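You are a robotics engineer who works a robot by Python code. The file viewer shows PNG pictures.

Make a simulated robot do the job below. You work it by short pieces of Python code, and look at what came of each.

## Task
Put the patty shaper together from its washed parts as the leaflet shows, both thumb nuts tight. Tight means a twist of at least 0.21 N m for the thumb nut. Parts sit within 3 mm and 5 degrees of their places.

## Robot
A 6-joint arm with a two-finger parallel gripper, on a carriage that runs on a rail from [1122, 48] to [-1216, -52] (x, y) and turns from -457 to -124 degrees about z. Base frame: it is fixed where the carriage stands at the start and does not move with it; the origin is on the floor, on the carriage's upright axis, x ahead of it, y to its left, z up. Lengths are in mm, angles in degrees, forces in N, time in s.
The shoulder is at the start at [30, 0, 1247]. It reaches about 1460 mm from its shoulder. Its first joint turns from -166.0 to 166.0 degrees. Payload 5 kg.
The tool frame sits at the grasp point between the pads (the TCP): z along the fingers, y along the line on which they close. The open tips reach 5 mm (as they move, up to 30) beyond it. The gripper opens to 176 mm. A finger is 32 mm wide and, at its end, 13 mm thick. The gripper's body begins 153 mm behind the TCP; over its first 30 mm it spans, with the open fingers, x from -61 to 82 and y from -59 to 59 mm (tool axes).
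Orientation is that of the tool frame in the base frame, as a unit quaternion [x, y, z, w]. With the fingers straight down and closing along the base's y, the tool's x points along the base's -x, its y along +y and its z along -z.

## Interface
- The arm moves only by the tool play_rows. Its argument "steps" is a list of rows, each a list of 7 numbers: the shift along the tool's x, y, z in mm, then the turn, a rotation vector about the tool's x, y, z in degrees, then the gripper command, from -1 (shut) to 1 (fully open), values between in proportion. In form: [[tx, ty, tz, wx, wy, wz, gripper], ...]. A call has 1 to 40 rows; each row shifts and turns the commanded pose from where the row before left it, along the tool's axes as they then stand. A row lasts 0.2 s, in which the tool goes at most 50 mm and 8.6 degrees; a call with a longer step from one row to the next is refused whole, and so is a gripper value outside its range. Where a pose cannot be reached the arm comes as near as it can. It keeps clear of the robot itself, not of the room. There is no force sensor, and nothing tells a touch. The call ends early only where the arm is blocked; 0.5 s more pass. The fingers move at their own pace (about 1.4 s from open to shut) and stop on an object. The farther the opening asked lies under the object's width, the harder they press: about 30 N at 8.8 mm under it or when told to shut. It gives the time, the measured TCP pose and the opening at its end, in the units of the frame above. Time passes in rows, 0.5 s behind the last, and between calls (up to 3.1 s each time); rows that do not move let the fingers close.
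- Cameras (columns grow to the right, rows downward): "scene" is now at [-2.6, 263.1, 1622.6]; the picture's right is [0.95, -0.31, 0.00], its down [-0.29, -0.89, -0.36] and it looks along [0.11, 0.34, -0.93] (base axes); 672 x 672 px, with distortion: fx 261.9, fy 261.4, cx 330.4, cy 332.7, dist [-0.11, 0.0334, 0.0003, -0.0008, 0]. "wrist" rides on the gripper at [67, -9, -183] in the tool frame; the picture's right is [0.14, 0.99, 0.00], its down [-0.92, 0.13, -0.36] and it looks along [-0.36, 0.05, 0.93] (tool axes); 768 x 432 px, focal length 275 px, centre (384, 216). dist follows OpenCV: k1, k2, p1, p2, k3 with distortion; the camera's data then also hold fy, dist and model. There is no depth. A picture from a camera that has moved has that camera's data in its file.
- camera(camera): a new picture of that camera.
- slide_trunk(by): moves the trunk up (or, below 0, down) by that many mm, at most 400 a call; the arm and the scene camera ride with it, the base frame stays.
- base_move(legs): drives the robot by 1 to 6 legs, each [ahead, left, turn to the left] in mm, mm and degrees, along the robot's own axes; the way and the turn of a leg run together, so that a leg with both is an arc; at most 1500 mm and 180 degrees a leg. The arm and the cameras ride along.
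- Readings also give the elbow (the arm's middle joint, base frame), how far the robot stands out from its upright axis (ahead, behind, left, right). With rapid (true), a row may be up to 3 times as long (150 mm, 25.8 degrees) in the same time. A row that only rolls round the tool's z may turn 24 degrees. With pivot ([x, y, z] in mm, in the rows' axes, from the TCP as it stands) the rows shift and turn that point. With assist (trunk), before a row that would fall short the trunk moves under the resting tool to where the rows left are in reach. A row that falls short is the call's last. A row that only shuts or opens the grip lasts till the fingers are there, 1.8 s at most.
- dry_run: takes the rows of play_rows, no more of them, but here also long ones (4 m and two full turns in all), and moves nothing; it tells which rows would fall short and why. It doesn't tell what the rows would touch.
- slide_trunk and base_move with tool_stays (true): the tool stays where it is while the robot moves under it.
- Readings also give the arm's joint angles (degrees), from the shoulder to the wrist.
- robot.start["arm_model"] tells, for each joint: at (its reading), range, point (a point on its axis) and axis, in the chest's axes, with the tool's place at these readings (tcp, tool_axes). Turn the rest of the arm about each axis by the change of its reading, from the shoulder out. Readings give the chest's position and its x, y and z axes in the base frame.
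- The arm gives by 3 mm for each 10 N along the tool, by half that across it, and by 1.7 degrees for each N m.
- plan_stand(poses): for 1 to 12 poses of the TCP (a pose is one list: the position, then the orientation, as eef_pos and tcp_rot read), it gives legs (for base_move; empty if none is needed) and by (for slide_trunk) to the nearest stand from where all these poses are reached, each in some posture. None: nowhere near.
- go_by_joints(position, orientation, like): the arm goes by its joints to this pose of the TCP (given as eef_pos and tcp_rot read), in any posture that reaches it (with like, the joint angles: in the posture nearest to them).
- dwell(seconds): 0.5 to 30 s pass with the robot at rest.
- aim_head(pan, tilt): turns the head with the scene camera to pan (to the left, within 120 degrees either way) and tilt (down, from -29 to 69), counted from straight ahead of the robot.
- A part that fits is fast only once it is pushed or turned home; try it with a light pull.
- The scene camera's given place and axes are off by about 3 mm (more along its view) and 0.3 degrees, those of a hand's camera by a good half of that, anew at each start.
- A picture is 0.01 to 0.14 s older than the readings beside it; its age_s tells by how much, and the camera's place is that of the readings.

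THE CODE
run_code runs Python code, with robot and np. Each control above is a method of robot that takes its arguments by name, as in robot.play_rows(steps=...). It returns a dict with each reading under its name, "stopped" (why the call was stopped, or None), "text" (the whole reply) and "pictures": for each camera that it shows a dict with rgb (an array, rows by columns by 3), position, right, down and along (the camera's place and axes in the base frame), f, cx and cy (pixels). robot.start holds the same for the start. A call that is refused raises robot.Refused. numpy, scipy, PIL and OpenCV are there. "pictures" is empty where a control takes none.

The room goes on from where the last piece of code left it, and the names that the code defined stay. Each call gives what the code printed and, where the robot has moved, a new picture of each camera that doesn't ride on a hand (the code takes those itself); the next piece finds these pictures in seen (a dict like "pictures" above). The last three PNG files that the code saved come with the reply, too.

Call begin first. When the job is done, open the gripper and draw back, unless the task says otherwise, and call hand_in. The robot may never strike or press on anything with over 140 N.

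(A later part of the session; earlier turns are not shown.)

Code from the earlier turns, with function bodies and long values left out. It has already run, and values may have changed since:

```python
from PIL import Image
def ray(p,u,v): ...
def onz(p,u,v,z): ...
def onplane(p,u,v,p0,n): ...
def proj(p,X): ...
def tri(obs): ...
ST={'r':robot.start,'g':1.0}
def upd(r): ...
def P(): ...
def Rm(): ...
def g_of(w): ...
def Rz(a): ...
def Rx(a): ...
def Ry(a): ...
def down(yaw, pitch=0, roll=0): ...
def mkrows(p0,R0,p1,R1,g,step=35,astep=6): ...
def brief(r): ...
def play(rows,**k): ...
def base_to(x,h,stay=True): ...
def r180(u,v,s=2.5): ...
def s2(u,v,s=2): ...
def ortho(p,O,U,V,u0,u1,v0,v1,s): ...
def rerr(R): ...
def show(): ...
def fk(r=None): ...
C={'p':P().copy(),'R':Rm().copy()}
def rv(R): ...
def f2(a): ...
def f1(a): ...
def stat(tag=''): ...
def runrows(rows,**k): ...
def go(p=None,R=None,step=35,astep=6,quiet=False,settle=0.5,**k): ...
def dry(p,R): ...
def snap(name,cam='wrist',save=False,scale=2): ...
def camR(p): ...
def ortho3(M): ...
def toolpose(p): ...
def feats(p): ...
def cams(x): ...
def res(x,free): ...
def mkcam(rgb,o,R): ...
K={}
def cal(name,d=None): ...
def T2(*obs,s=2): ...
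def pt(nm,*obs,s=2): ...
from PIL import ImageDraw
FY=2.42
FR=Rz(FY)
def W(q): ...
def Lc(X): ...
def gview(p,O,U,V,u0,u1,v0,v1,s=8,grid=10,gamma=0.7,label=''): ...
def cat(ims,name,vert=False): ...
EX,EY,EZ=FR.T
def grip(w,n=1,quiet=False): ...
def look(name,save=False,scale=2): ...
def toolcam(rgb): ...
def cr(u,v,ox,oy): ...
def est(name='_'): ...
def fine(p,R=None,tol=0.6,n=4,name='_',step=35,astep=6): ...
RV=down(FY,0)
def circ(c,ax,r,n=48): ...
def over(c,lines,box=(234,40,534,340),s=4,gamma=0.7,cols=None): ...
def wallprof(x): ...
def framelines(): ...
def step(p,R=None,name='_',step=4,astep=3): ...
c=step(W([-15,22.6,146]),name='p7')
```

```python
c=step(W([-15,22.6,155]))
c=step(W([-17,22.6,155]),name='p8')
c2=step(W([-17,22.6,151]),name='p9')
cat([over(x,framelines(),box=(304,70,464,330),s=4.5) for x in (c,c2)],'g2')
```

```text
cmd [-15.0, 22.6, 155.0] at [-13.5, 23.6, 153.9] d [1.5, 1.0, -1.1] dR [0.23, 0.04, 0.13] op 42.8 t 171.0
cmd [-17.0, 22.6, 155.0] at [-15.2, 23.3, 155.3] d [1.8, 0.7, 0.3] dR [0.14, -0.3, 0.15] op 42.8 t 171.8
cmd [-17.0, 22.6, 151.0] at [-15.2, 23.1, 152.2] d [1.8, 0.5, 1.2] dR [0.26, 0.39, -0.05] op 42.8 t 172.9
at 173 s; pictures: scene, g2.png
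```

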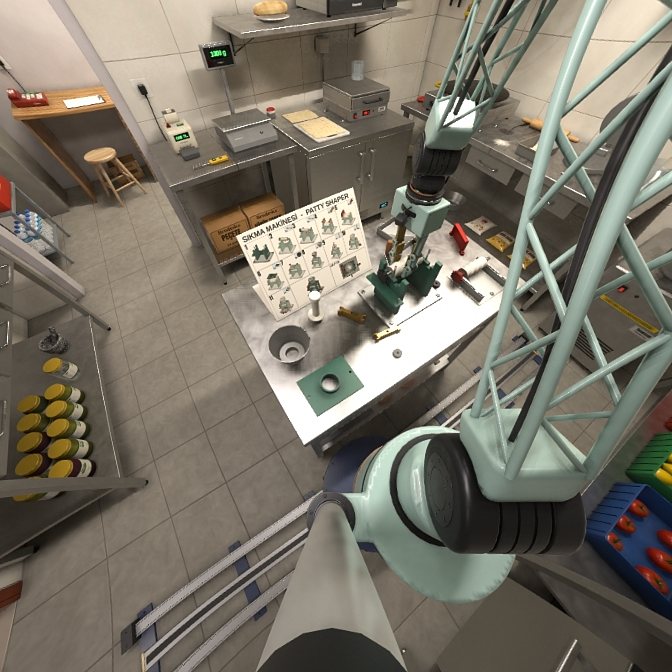

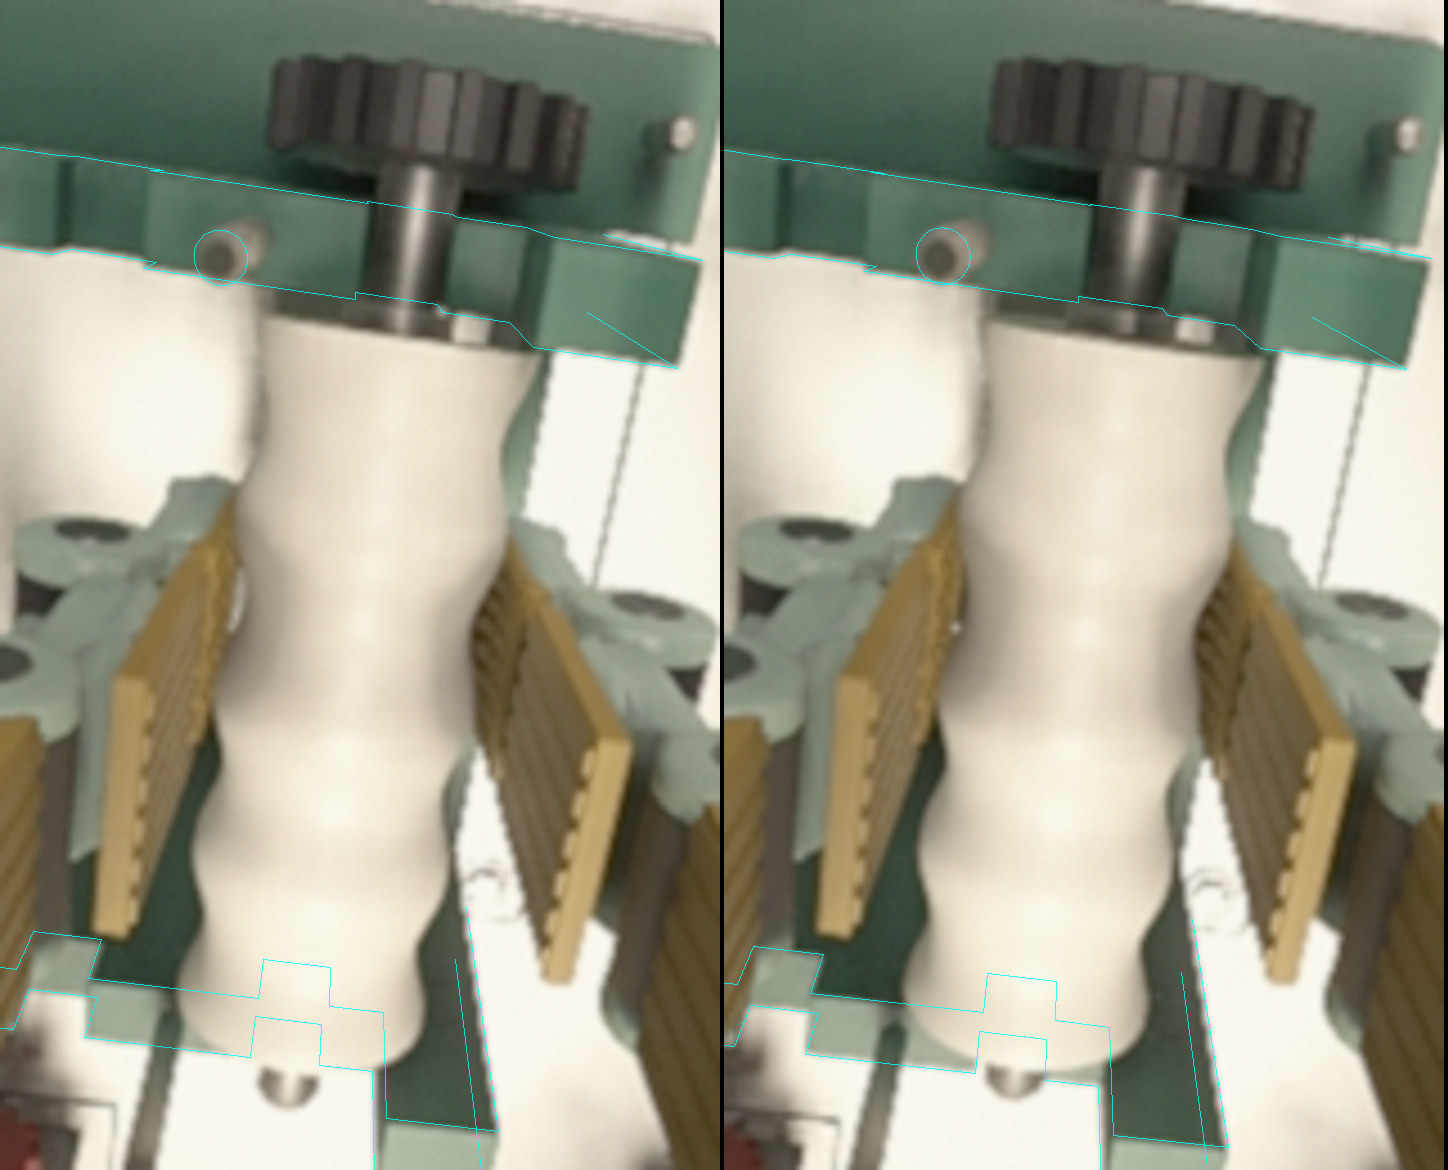

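```python
c=step(W([-17,22.6,147.5]),name='p8')
c2=step(W([-17,22.6,145]),name='p9')
cat([over(x,framelines(),box=(304,70,464,330),s=4.5) for x in (c,c2)],'g2')
```

```text
cmd [-17.0, 22.6, 147.5] at [-15.5, 23.5, 148.7] d [1.5, 0.9, 1.2] dR [0.28, 0.23, -0.03] op 42.8 t 173.9
cmd [-17.0, 22.6, 145.0] at [-15.5, 23.0, 148.7] d [1.5, 0.4, 3.7] dR [0.17, -0.0, -0.05] op 42.8 t 174.8
at 175 s; pictures: scene, g2.png
```

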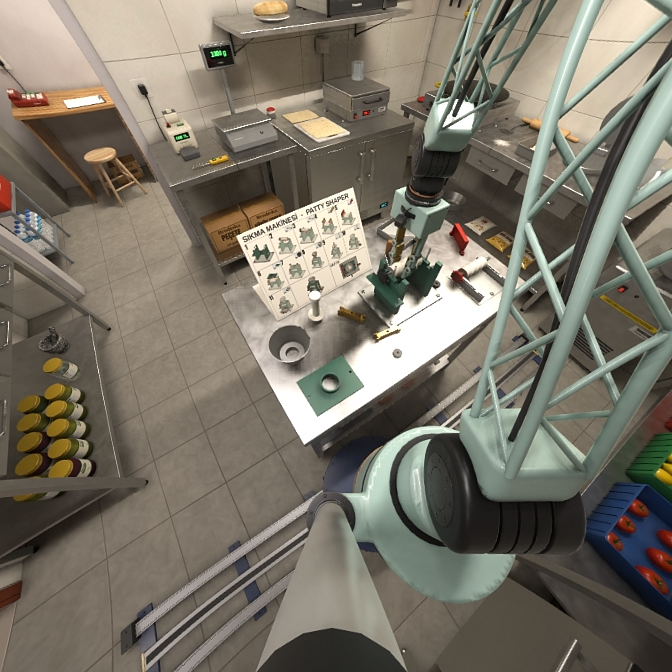

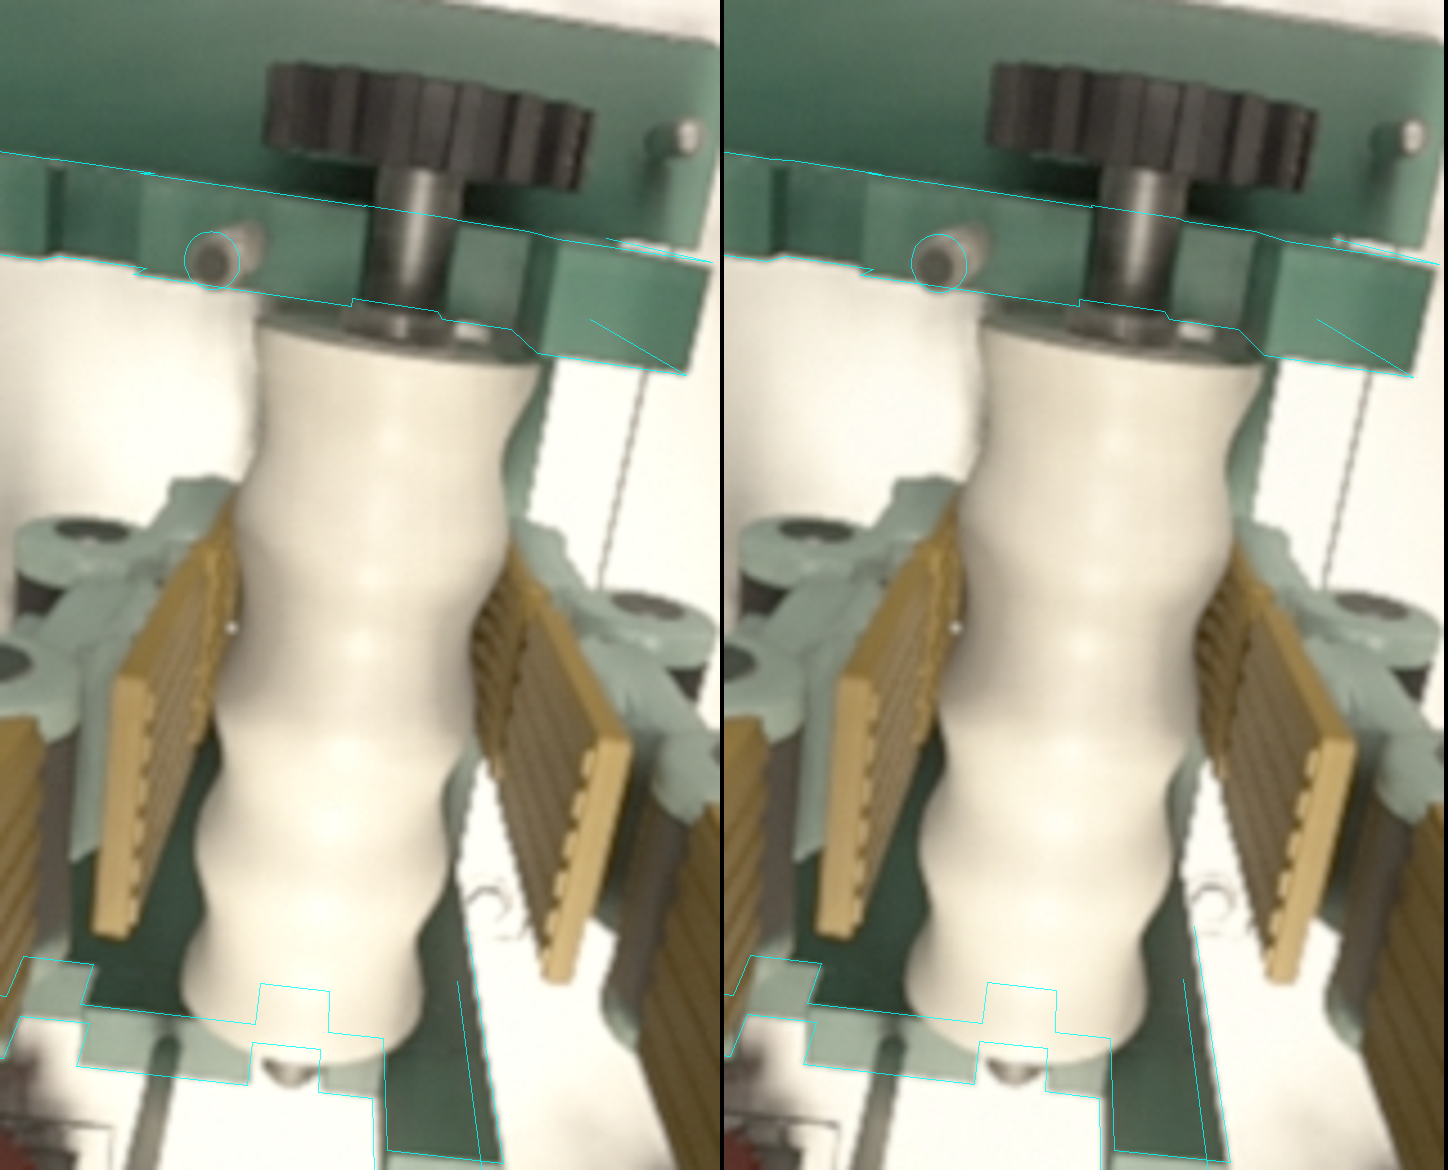

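```python
step(W([-17,22.6,148]))
grip(62)
go(W([-17,22.6,240]),step=20)
grip(70)
go(W([60,-20,235]),down(FY,0))
c=look('q1')
def rollerlines(y,z=134.5,x0=0,drive=False):
    L=[W(circ([x0+x,y,z],[1,0,0],22)) for x in(-60,60)]+[W(circ([x0+x,y,z],[1,0,0],24)) for x in(-96,-85)]+[W(circ([x0+(106 if drive else 80),y,z],[1,0,0],5.7))]
    return L
over(c,framelines()+rollerlines(23),box=(284,0,524,240),s=5).save('g2.png')
```

```text
cmd [-17.0, 22.6, 148.0] at [-15.5, 22.8, 148.5] d [1.5, 0.2, 0.5] dR [0.14, -0.09, -0.04] op 42.8 t 175.7
grip 62 -> 62.4 t 176.5
 t 178.6 C [143.0, 539.2, 1120.0] d [1.8, -0.3, -3.1] dfk [1.3, -0.8, -3.3] dR [0.12, -0.11, -0.01] op 62.4 j [1.4, 25.2, 0.0, 121.1, 0.0, 33.5, 55.4]
grip 70 -> 70.3 t 179.4
 t 181.0 C [221.7, 499.9, 1115.0] d [2.9, 1.5, -3.0] dfk [3.0, -0.6, -3.0] dR [0.12, -0.11, -0.01] op 70.5 j [9.5, 26.5, 0.0, 119.3, 0.1, 34.0, 47.3]
at 181 s; pictures: scene, g2.png
```

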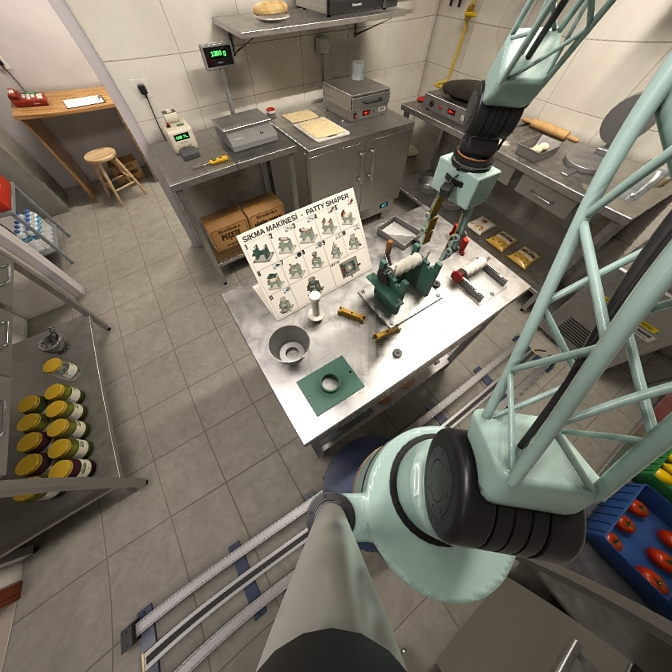

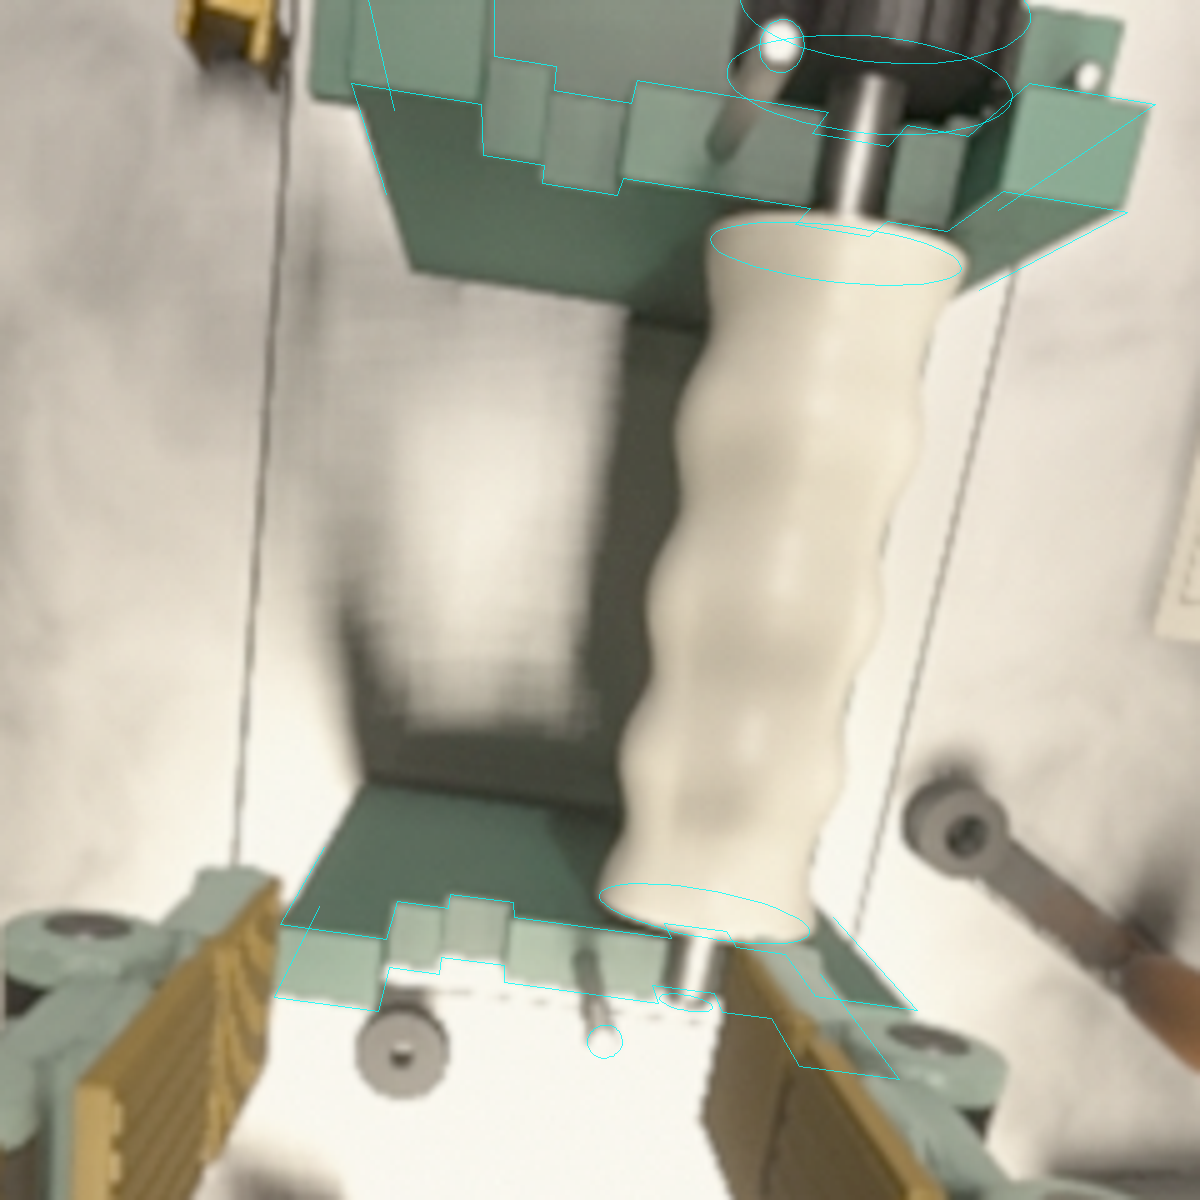

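```python
RT=down(FY,0,55)
dry(W([-15,-23,150])-RT[:,2]*17,RT)
go(W([200,-67,235]),RV,settle=0)
c=fine(W([290.2,-66.5,41+17+40]),RV,name='p1',n=3)
gview(c,W([0,0,41]),EX,EY,200,420,-120,-20,6).save('g1.png')
```

```text
would fall short: row 6, 7 (row 6: joint 3 at its end (1 is at the shoulder); short by 10.0 mm and 5.0 degrees; no clear posture reaches the last pose from here; it does with the tool turned by [-11.0, 6.0, 9.0] degrees about the base axes; with assist the robot looks for a place from which the rows are in reach)
 t 182.4 C [363.6, 458.9, 1115.0] d [1.4, 1.0, -1.6] dfk [1.6, -0.2, -1.6] dR [0.22, 0.46, -0.13] op 70.5 j [20.7, 31.0, 0.0, 109.6, 1.0, 39.6, 35.4]
fine 2 local [289.9, -66.3, 98.0] err [-0.3, 0.2, -0.0] [0.18, -0.08, -0.15] t 186.5 op 70.4 j [24.3, 44.1, 0.0, 103.0, 0.2, 32.6, 32.5]
at 186 s; pictures: scene, g1.png
```

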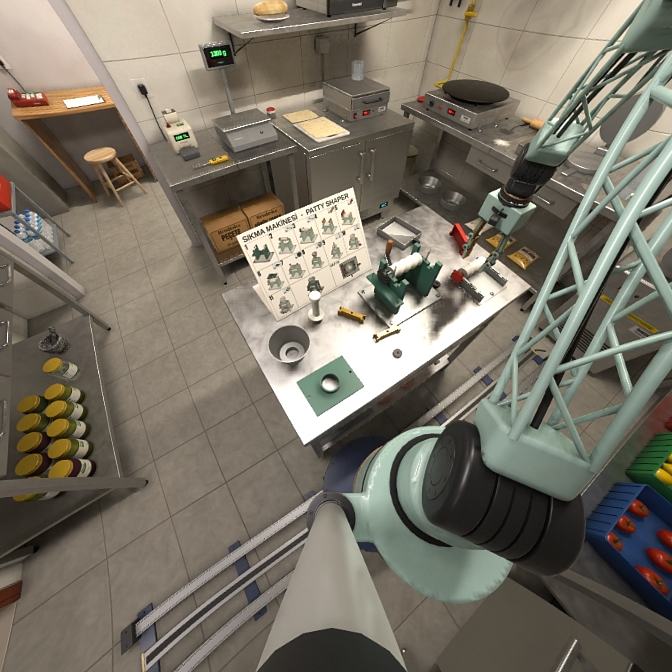

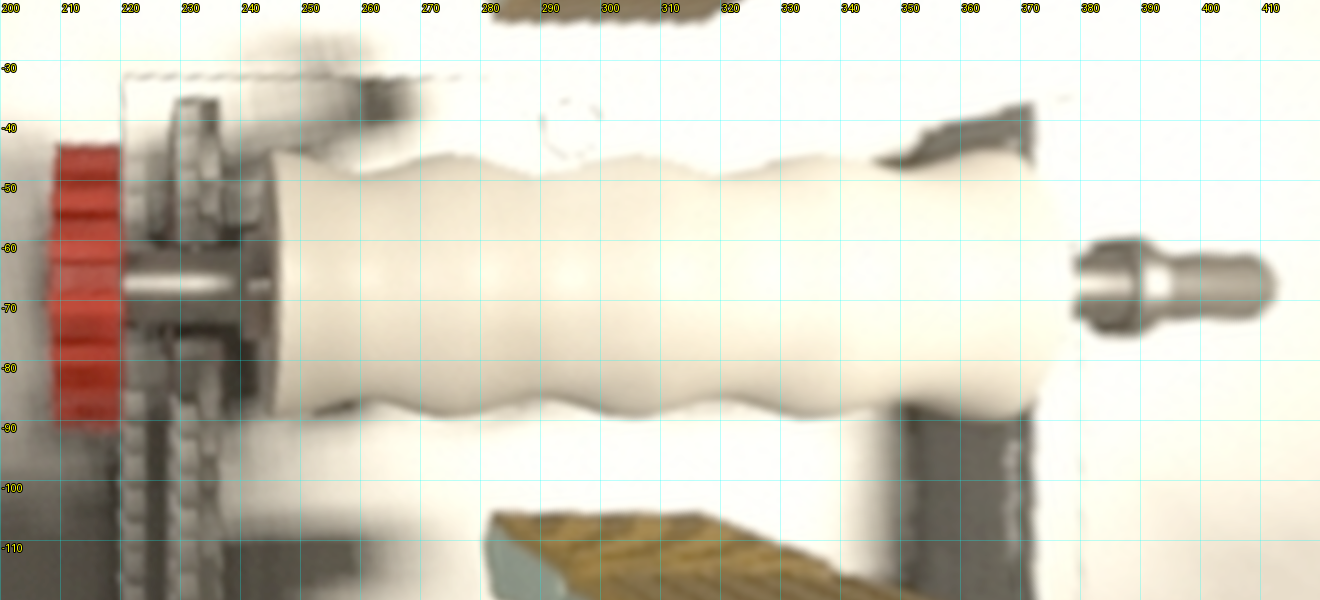

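```python
c=fine(W([289.8,-67.2,58]),RV,name='p2',step=20,n=2)
grip(0); upd(robot.dwell(seconds=0.5)); stat()
c=look('p3'); print(Lc(c['t']))
go(C['p']+[0,0,15],step=8)
go(C['p']+[0,0,150],step=25)
c=look('p4')
def resync():
    upd(robot.dwell(seconds=0.5)); t,R=est(); C['p']=t.copy(); C['R']=R.copy()
go(W([150,-67,260]),settle=0)
base_to(-400,59); resync()
dry(W([-15,-23,150])-RT[:,2]*17,RT)
c=look('p5')
cat([gview(toolcam(K[k]['rgb']),[0,0,17],[-1,0,0],[0,1,0],-90,130,-35,35,6.5,label=k) for k in('p3','p5')],'g1',True)
```

```text
fine 1 local [290.0, -66.8, 59.0] err [0.2, 0.4, 1.0] [0.12, -0.15, -0.05] t 189.1 op 70.4 j [24.3, 46.9, 0.0, 103.5, 0.2, 29.4, 32.4]
grip 0 -> 43.3 t 190.3
 t 190.8 C [453.3, 462.4, 938.0] d [0.4, 1.2, 1.1] dfk [-0.1, -0.2, 0.7] dR [0.23, -0.22, -0.13] op 43.3 j [24.3, 46.9, 0.0, 103.5, 0.2, 29.4, 32.5]
[290.  -66.7  59. ]
 t 192.2 C [453.3, 462.4, 953.0] d [1.7, -0.1, -0.1] dfk [1.4, -0.9, 0.1] dR [0.23, -0.11, -0.01] op 43.3 j [24.4, 45.9, 0.0, 103.3, 0.2, 30.6, 32.3]
 t 194.3 C [453.3, 462.4, 1103.0] d [1.0, -4.4, -1.9] dfk [0.9, -4.3, -1.1] dR [0.23, 0.0, -0.01] op 43.3 j [24.6, 36.1, 0.0, 100.5, 0.2, 43.2, 32.2]
 t 195.8 C [313.6, 456.7, 1140.0] d [0.7, -0.2, 1.3] dfk [-0.4, -1.9, -0.6] dR [-0.12, 0.11, -0.01] op 43.3 j [17.8, 26.6, 0.0, 114.1, 0.0, 39.5, 39.0]
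t 200.7 p [314.9, 451.4, 1139.6] q [-0.016, 1.0, 0.001, 0.001] open 43.3 j [26.6, 37.8, 0.0, 91.1, -0.1, 51.0, 30.4] 
[-401.2, -17.8, 58.7]
every row is in reach
at 201 s; pictures: scene, g1.png
```

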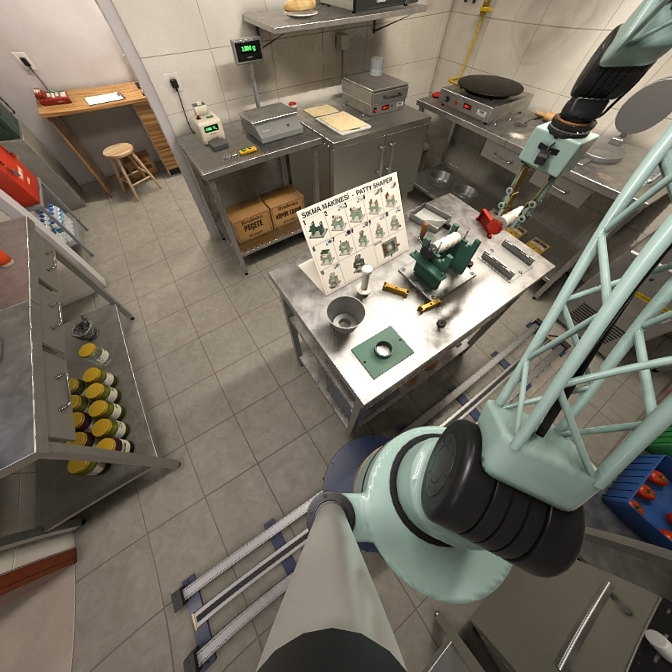

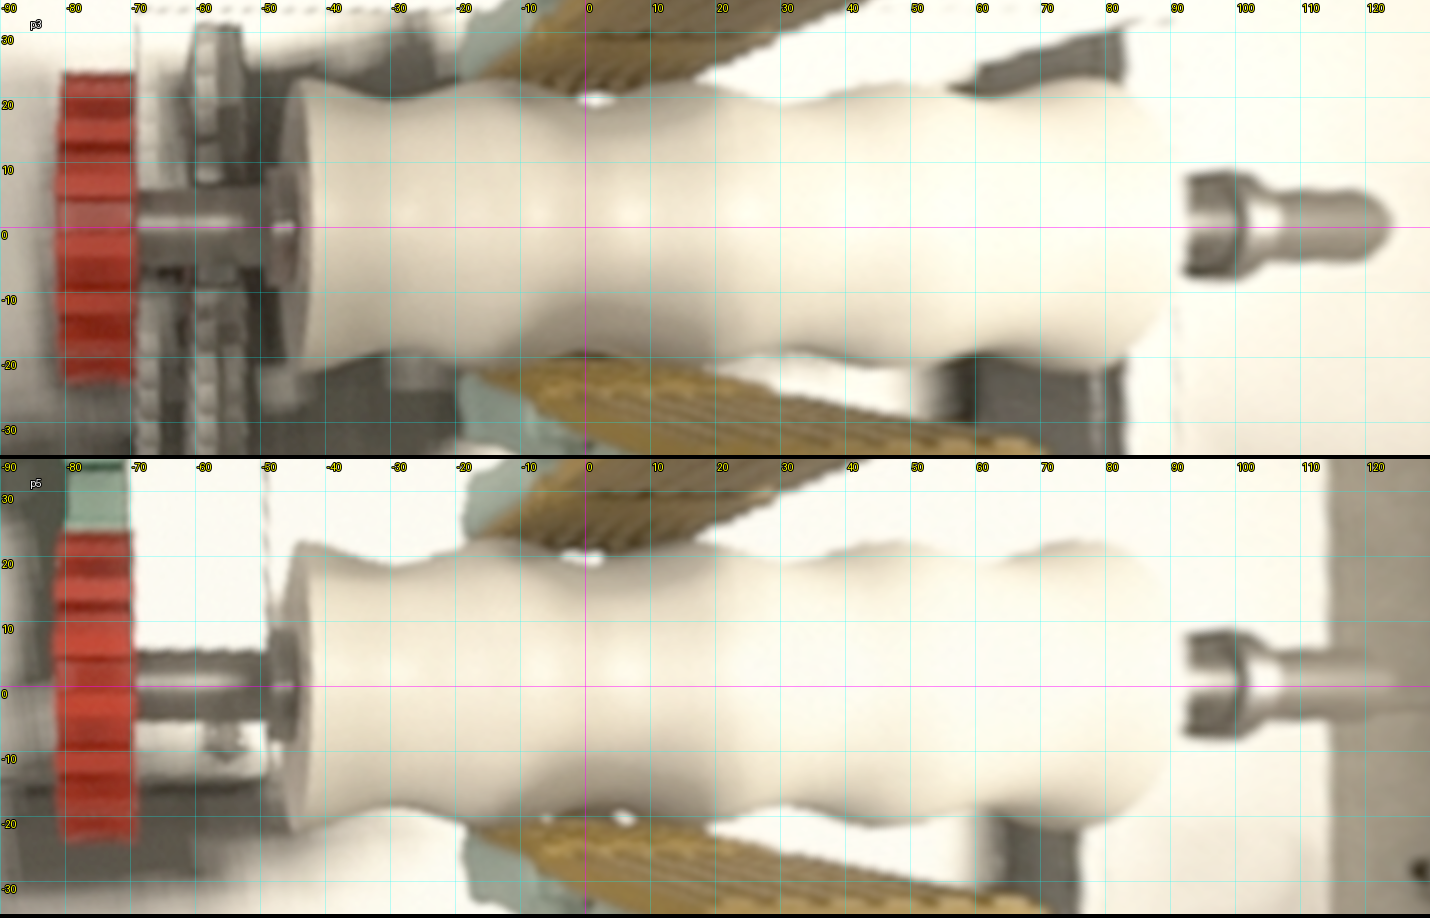

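```python
HO=np.array([-16.0,0.4,18])  # roller centre in the tool frame
def tcp_for(obj,R,off): return W(obj)-R@np.array(off)
go(tcp_for([60,-40,250],RT,HO),RT,settle=0)
go(tcp_for([0,-23,225],RT,HO),RT)
c=fine(tcp_for([0,-23,180],RT,HO),RT,name='p6',n=3,step=15)
def held(c,off): return Lc(c['t']+c['R']@np.array(off))
print(held(c,HO))
def heldroller(c):
    o=c['t']+c['R']@HO; ax=-c['R'][:,0]
    return [circ(o+ax*x,ax,r) for x,r in((-60,22),(60,22),(-96.5,24),(-85.5,24),(106,5.5),(-64.3,9))]
over(c,framelines()+rollerlines(23,x0=-1)+heldroller(c),box=(264,50,534,350),s=4.5).save('g2.png')
```

```text
t 203.6 C [207.2, 464.3, 1140.0] d [-0.4, -0.8, 0.4] dfk [0.9, -0.1, -1.1] dR [0.18, 0.12, 0.09] op 43.3 j [42.1, 35.6, 0.0, 122.5, 88.0, 52.7, -62.8]
 t 205.0 C [146.5, 478.7, 1115.0] d [-0.2, -2.0, -0.3] dfk [1.1, -1.5, 0.1] dR [0.08, 0.11, 0.09] op 43.3 j [39.1, 35.6, 0.0, 129.5, 96.2, 51.9, -71.7]
fine 2 local [-15.7, -37.6, 189.1] err [0.3, 0.3, -0.9] [0.34, -0.11, -0.37] t 208.9 op 43.3 j [38.9, 40.1, 0.0, 130.2, 101.2, 52.9, -78.6]
[  0.4 -22.7 179.2]
at 209 s; pictures: scene, g2.png
```

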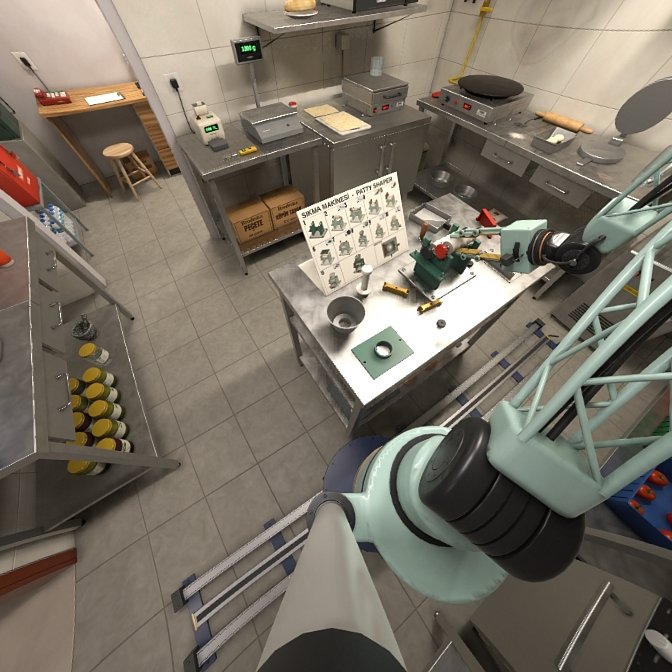

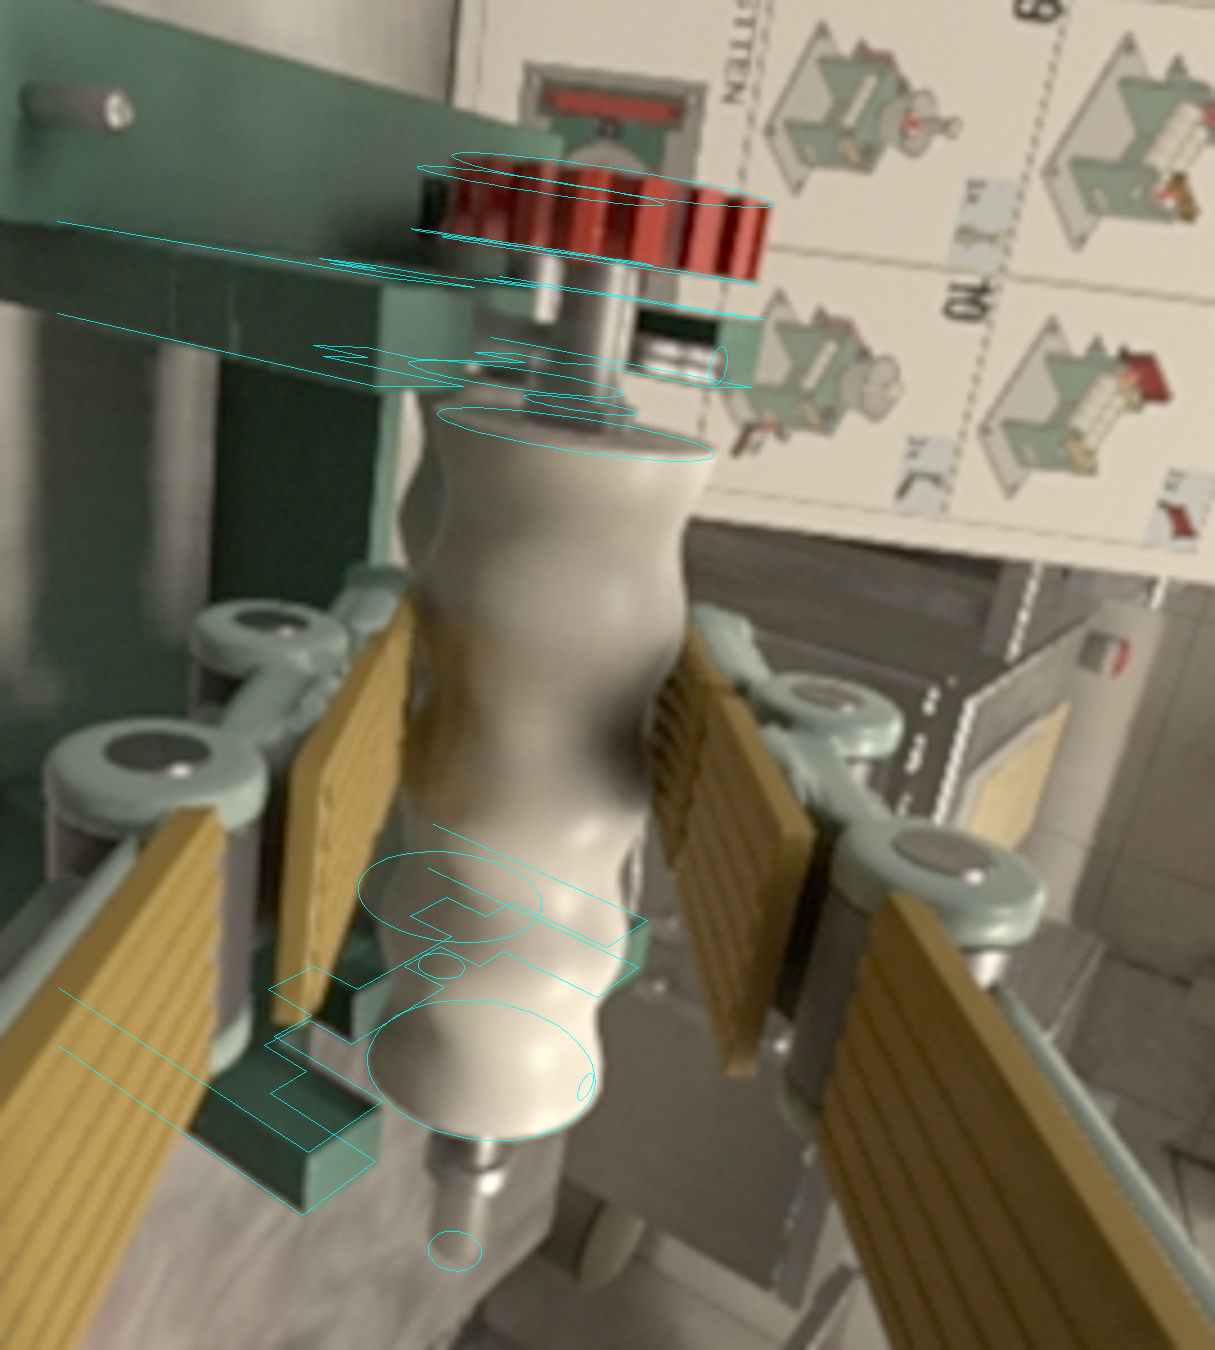

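```python
c=fine(tcp_for([-0.6,-23,156],RT,HO),RT,name='p6',n=3,step=8,tol=0.5)
print(held(c,HO))
c1=step(tcp_for([-0.6,-23,147],RT,HO),name='p7'); print(held(c1,HO))
c2=step(tcp_for([-0.6,-23,141],RT,HO),name='p8'); print(held(c2,HO))
cat([over(c,framelines()+heldroller(c),box=(304,70,474,350),s=4.3) for c in (c1,c2)],'g2')
```

```text
fine 2 local [-16.7, -38.3, 166.9] err [-0.1, -0.3, 0.9] [0.08, 0.15, -0.29] t 212.7 op 43.3 j [38.8, 42.3, 0.0, 130.2, 102.5, 53.1, -80.9]
[ -0.6 -23.4 156.9]
cmd [-16.6, -38.0, 157.0] at [-15.8, -38.1, 157.7] d [0.8, -0.2, 0.7] dR [0.02, 0.16, -0.12] op 43.3 t 214.1
[  0.2 -23.2 147.6]
cmd [-16.6, -38.0, 151.0] at [-15.3, -38.2, 156.3] d [1.3, -0.3, 5.3] dR [0.73, 1.27, -0.52] op 43.3 t 215.2
[  0.6 -23.3 146.1]
at 215 s; pictures: scene, g2.png
```

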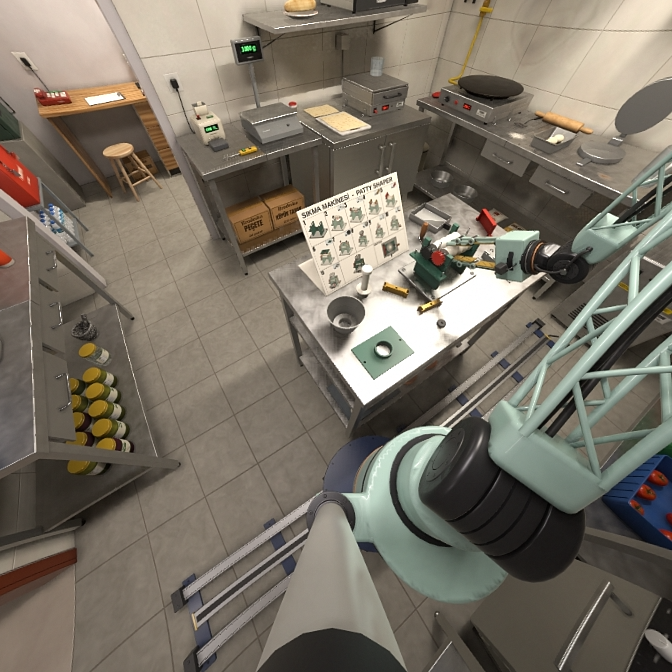

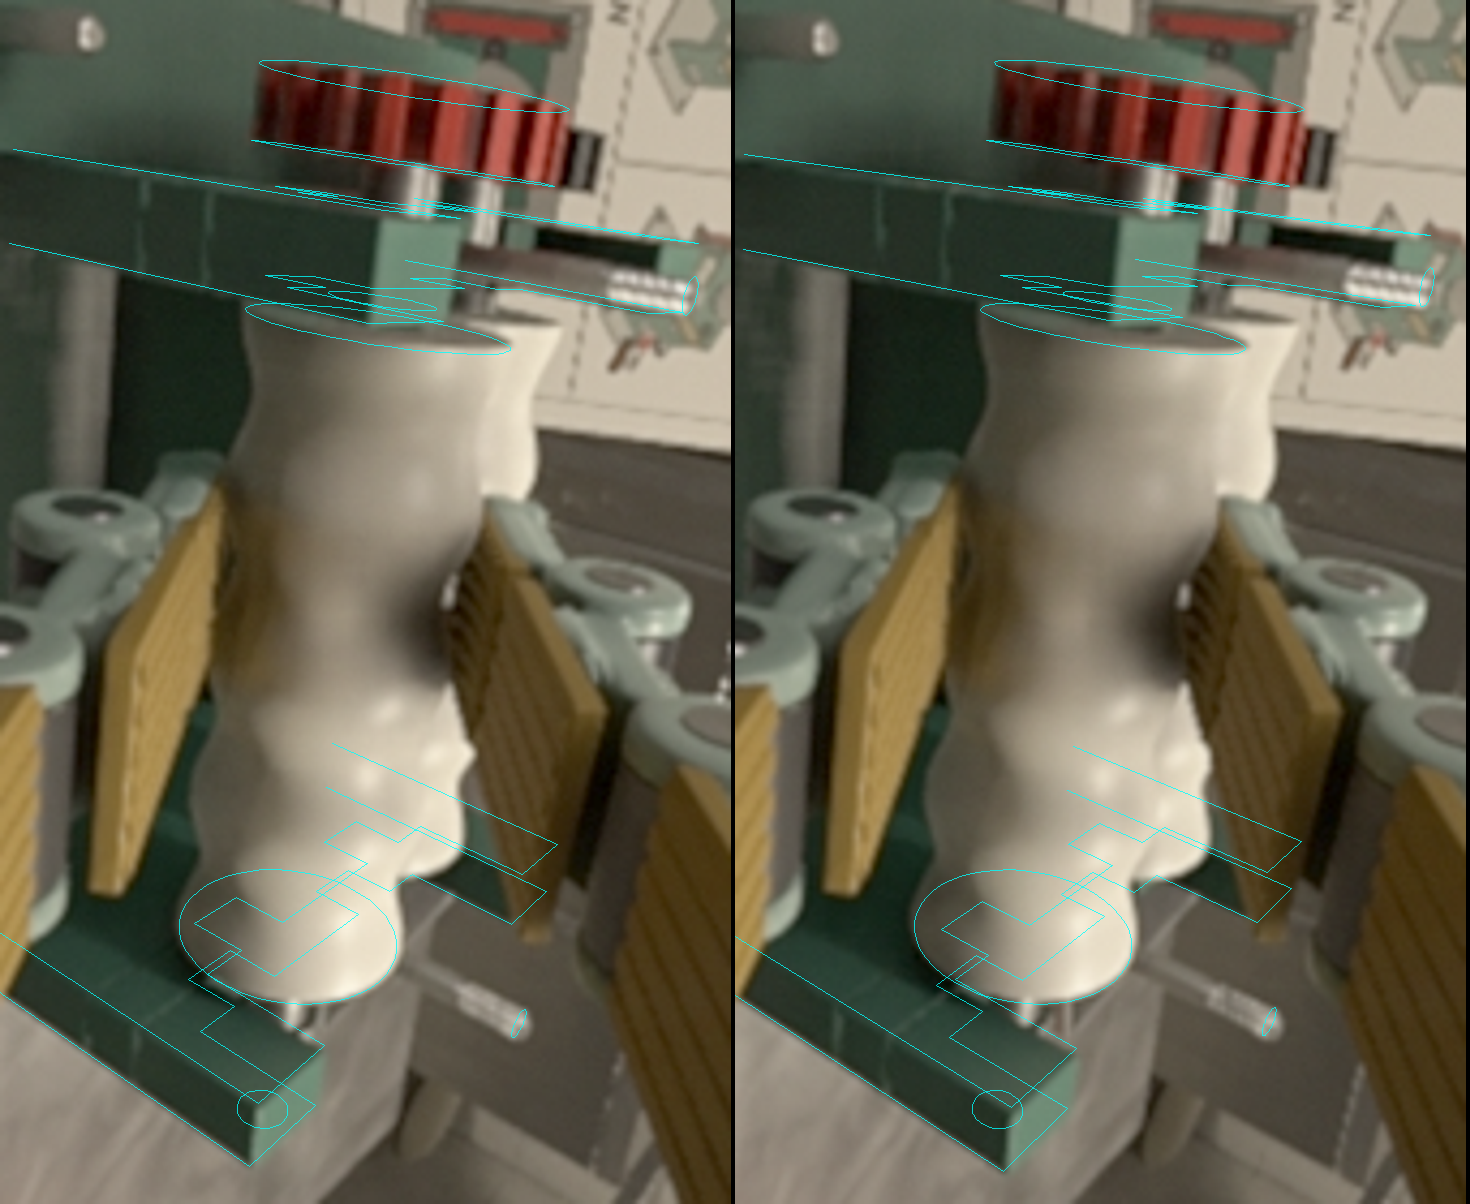

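```python
step(tcp_for([-0.6,-23,155],RT,HO))
RT2=down(FY,0,65)
go(tcp_for([-0.8,-23,155],RT2,HO),RT2,astep=3)
c=fine(tcp_for([-0.8,-23,153],RT2,HO),RT2,name='p6',n=2,step=8,tol=0.5)
print(held(c,HO))
c1=step(tcp_for([-0.8,-23,147],RT2,HO),name='p7'); print(held(c1,HO))
c2=step(tcp_for([-0.8,-23,143],RT2,HO),name='p8'); print(held(c2,HO))
cat([over(c,framelines()+heldroller(c),box=(304,70,474,350),s=4.3) for c in (c1,c2)],'g2')
```

```text
cmd [-16.6, -38.0, 165.0] at [-16.2, -37.9, 164.2] d [0.4, 0.1, -0.8] dR [0.07, 0.09, -0.37] op 43.3 t 217.0
 t 218.7 C [145.8, 477.2, 1042.2] d [0.1, -0.8, -1.0] dfk [1.3, 0.9, 1.2] dR [-0.17, 0.17, -0.13] op 43.3 j [41.7, 47.4, 0.0, 130.7, 104.0, 64.3, -88.0]
fine 1 local [-17.1, -39.0, 160.9] err [-0.3, 0.4, 0.6] [0.28, 0.25, -0.13] t 220.6 op 43.3 j [41.9, 47.9, 0.0, 130.7, 104.0, 65.0, -88.3]
[ -1.1 -22.6 153.6]
cmd [-16.8, -39.5, 154.2] at [-16.6, -40.4, 155.6] d [0.2, -0.9, 1.4] dR [0.43, -0.06, -0.14] op 43.3 t 221.7
[ -0.6 -23.9 148.5]
cmd [-16.8, -39.5, 150.2] at [-17.0, -39.7, 155.1] d [-0.2, -0.2, 4.8] dR [1.06, -0.14, -0.27] op 43.3 t 222.6
[ -0.9 -23.1 148.2]
at 223 s; pictures: scene, g2.png
```

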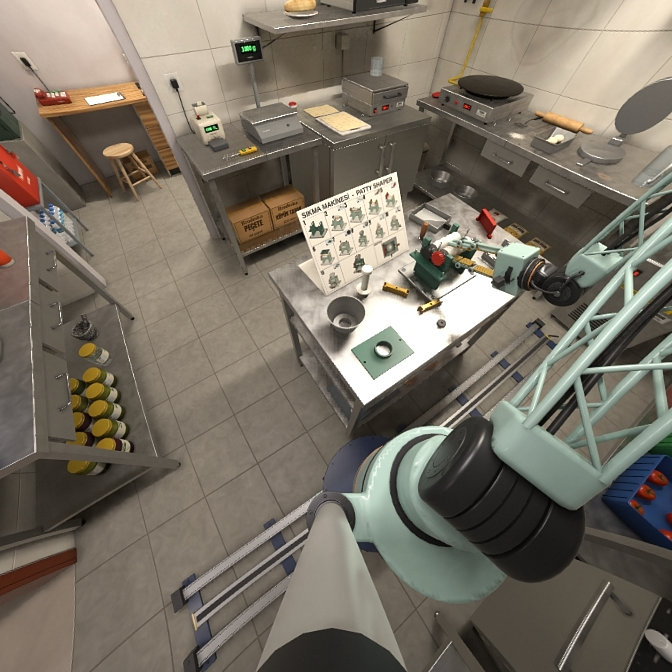

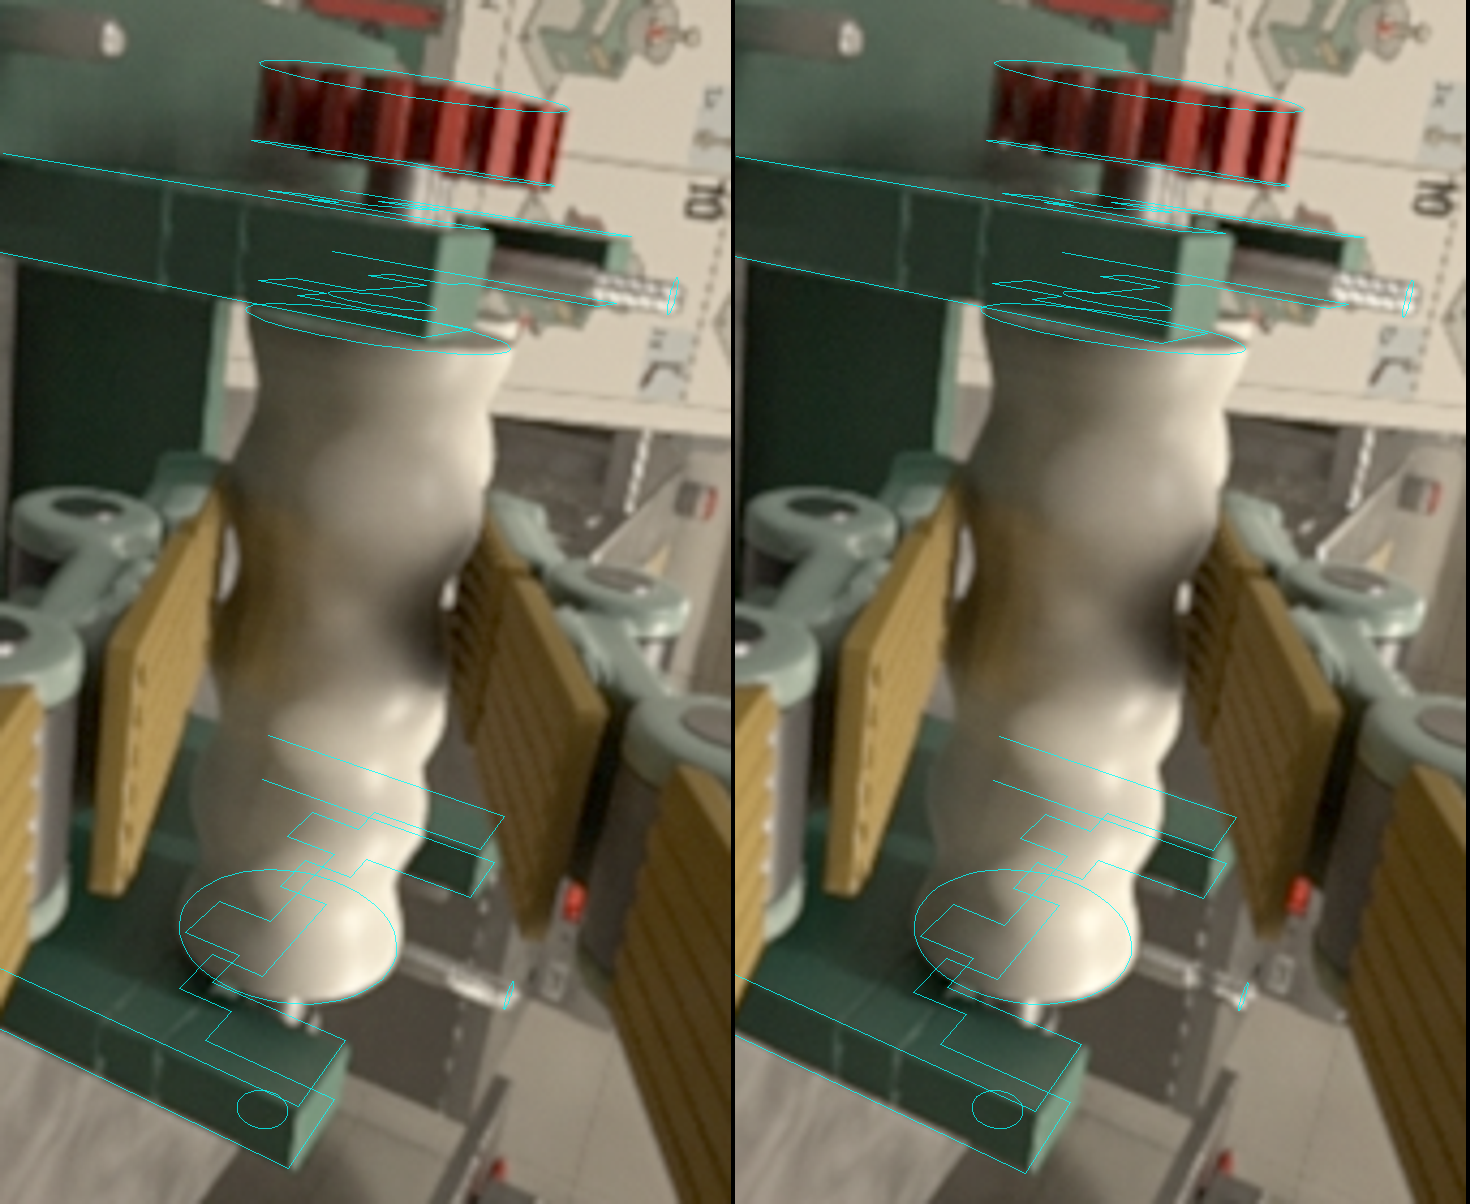

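```python
ims=[]
for x in (-0.8,0.4,1.6):
    c=step(tcp_for([x,-23,145.5],RT2,HO),name='p7'); print(held(c,HO))
    ims.append(gview(c,c['t']+c['R']@HO-c['R'][:,0]*0+0,-c['R'][:,0],c['R'][:,1],-105,-45,-40,40,8,grid=5))
    if held(c,HO)[2]<146.3: break
cat(ims,'g1')
```

```text
cmd [-16.8, -39.5, 152.7] at [-16.9, -39.5, 155.6] d [-0.1, 0.0, 2.9] dR [0.61, -0.06, -0.33] op 43.3 t 223.6
[ -0.8 -23.  148.6]
cmd [-15.6, -39.5, 152.7] at [-17.0, -39.6, 155.0] d [-1.4, -0.1, 2.3] dR [0.55, 0.4, -0.22] op 43.3 t 224.5
[ -1.  -23.1 147.8]
cmd [-14.4, -39.5, 152.7] at [-14.9, -40.5, 153.7] d [-0.5, -1.1, 1.0] dR [0.24, 0.14, -0.1] op 43.3 t 225.4
[  1.1 -24.1 146.5]
at 225 s; pictures: scene, g1.png
```

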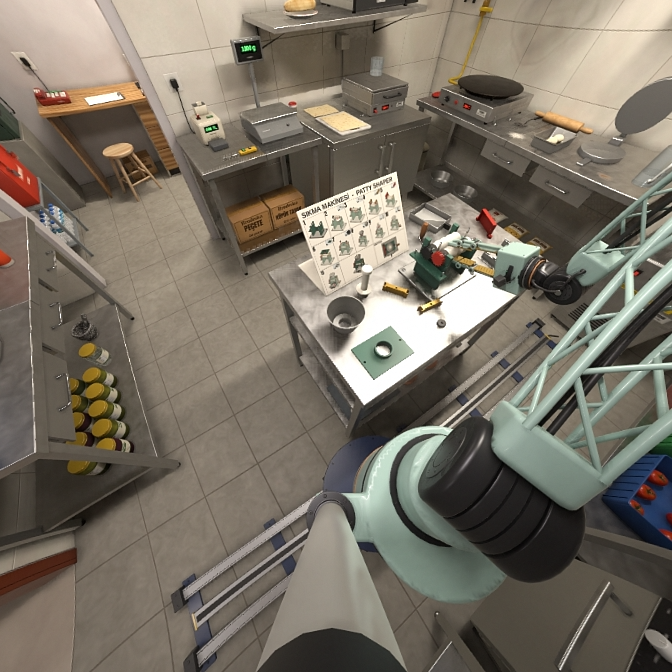

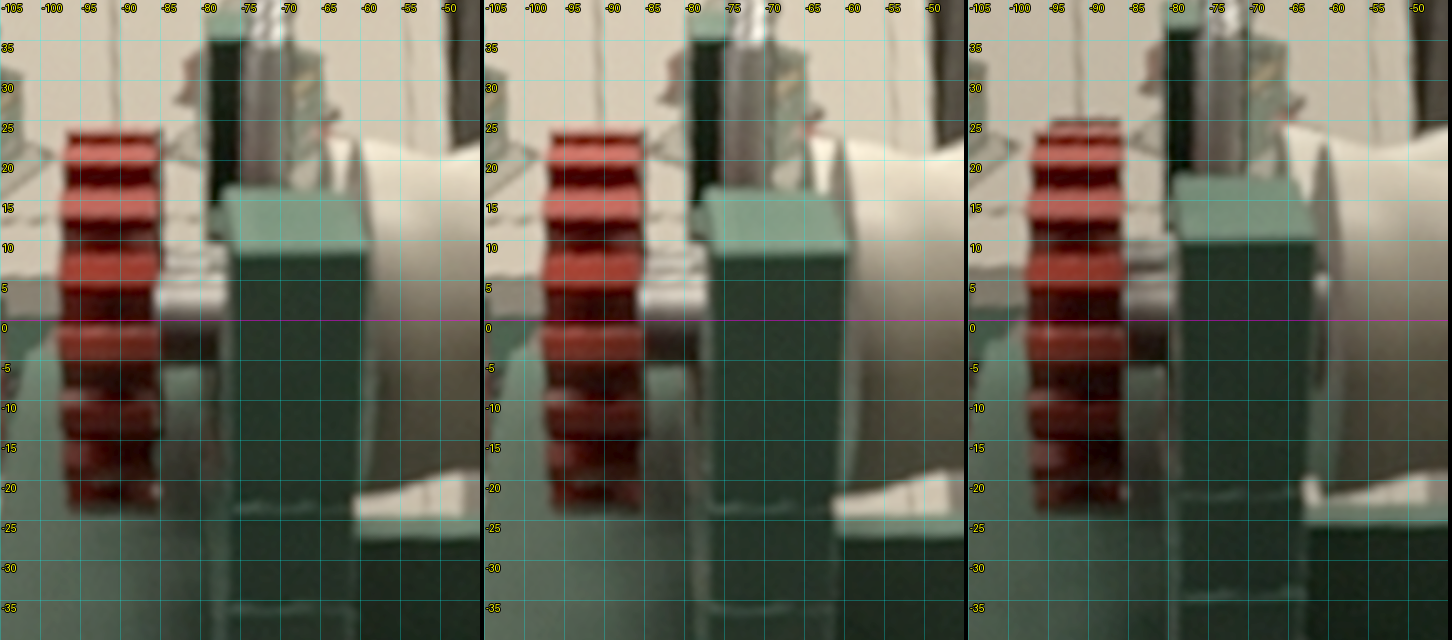

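```python
ims=[]
for z in (142,137.5,133):
    c=step(tcp_for([1.2,-23.3,z],RT2,HO),name='p7'); print(held(c,HO))
    ims.append(gview(c,c['t']+c['R']@HO,-c['R'][:,0],c['R'][:,1],-105,-45,-40,40,8,grid=5))
    if held(c,HO)[2]>z+3.5: break
cat(ims,'g1')
```

```text
cmd [-14.8, -39.8, 149.2] at [-15.9, -40.2, 151.0] d [-1.1, -0.4, 1.8] dR [0.31, 0.29, -0.1] op 43.3 t 226.5
[  0.1 -23.7 143.8]
cmd [-14.8, -39.8, 144.7] at [-15.8, -39.8, 144.8] d [-1.0, -0.1, 0.1] dR [0.31, 0.29, -0.12] op 43.3 t 227.6
[  0.2 -23.4 137.6]
cmd [-14.8, -39.8, 140.2] at [-14.9, -40.9, 142.6] d [-0.1, -1.1, 2.3] dR [0.8, 0.13, -0.19] op 43.3 t 228.7
[  1.1 -24.4 135.5]
at 229 s; pictures: scene, g1.png
```

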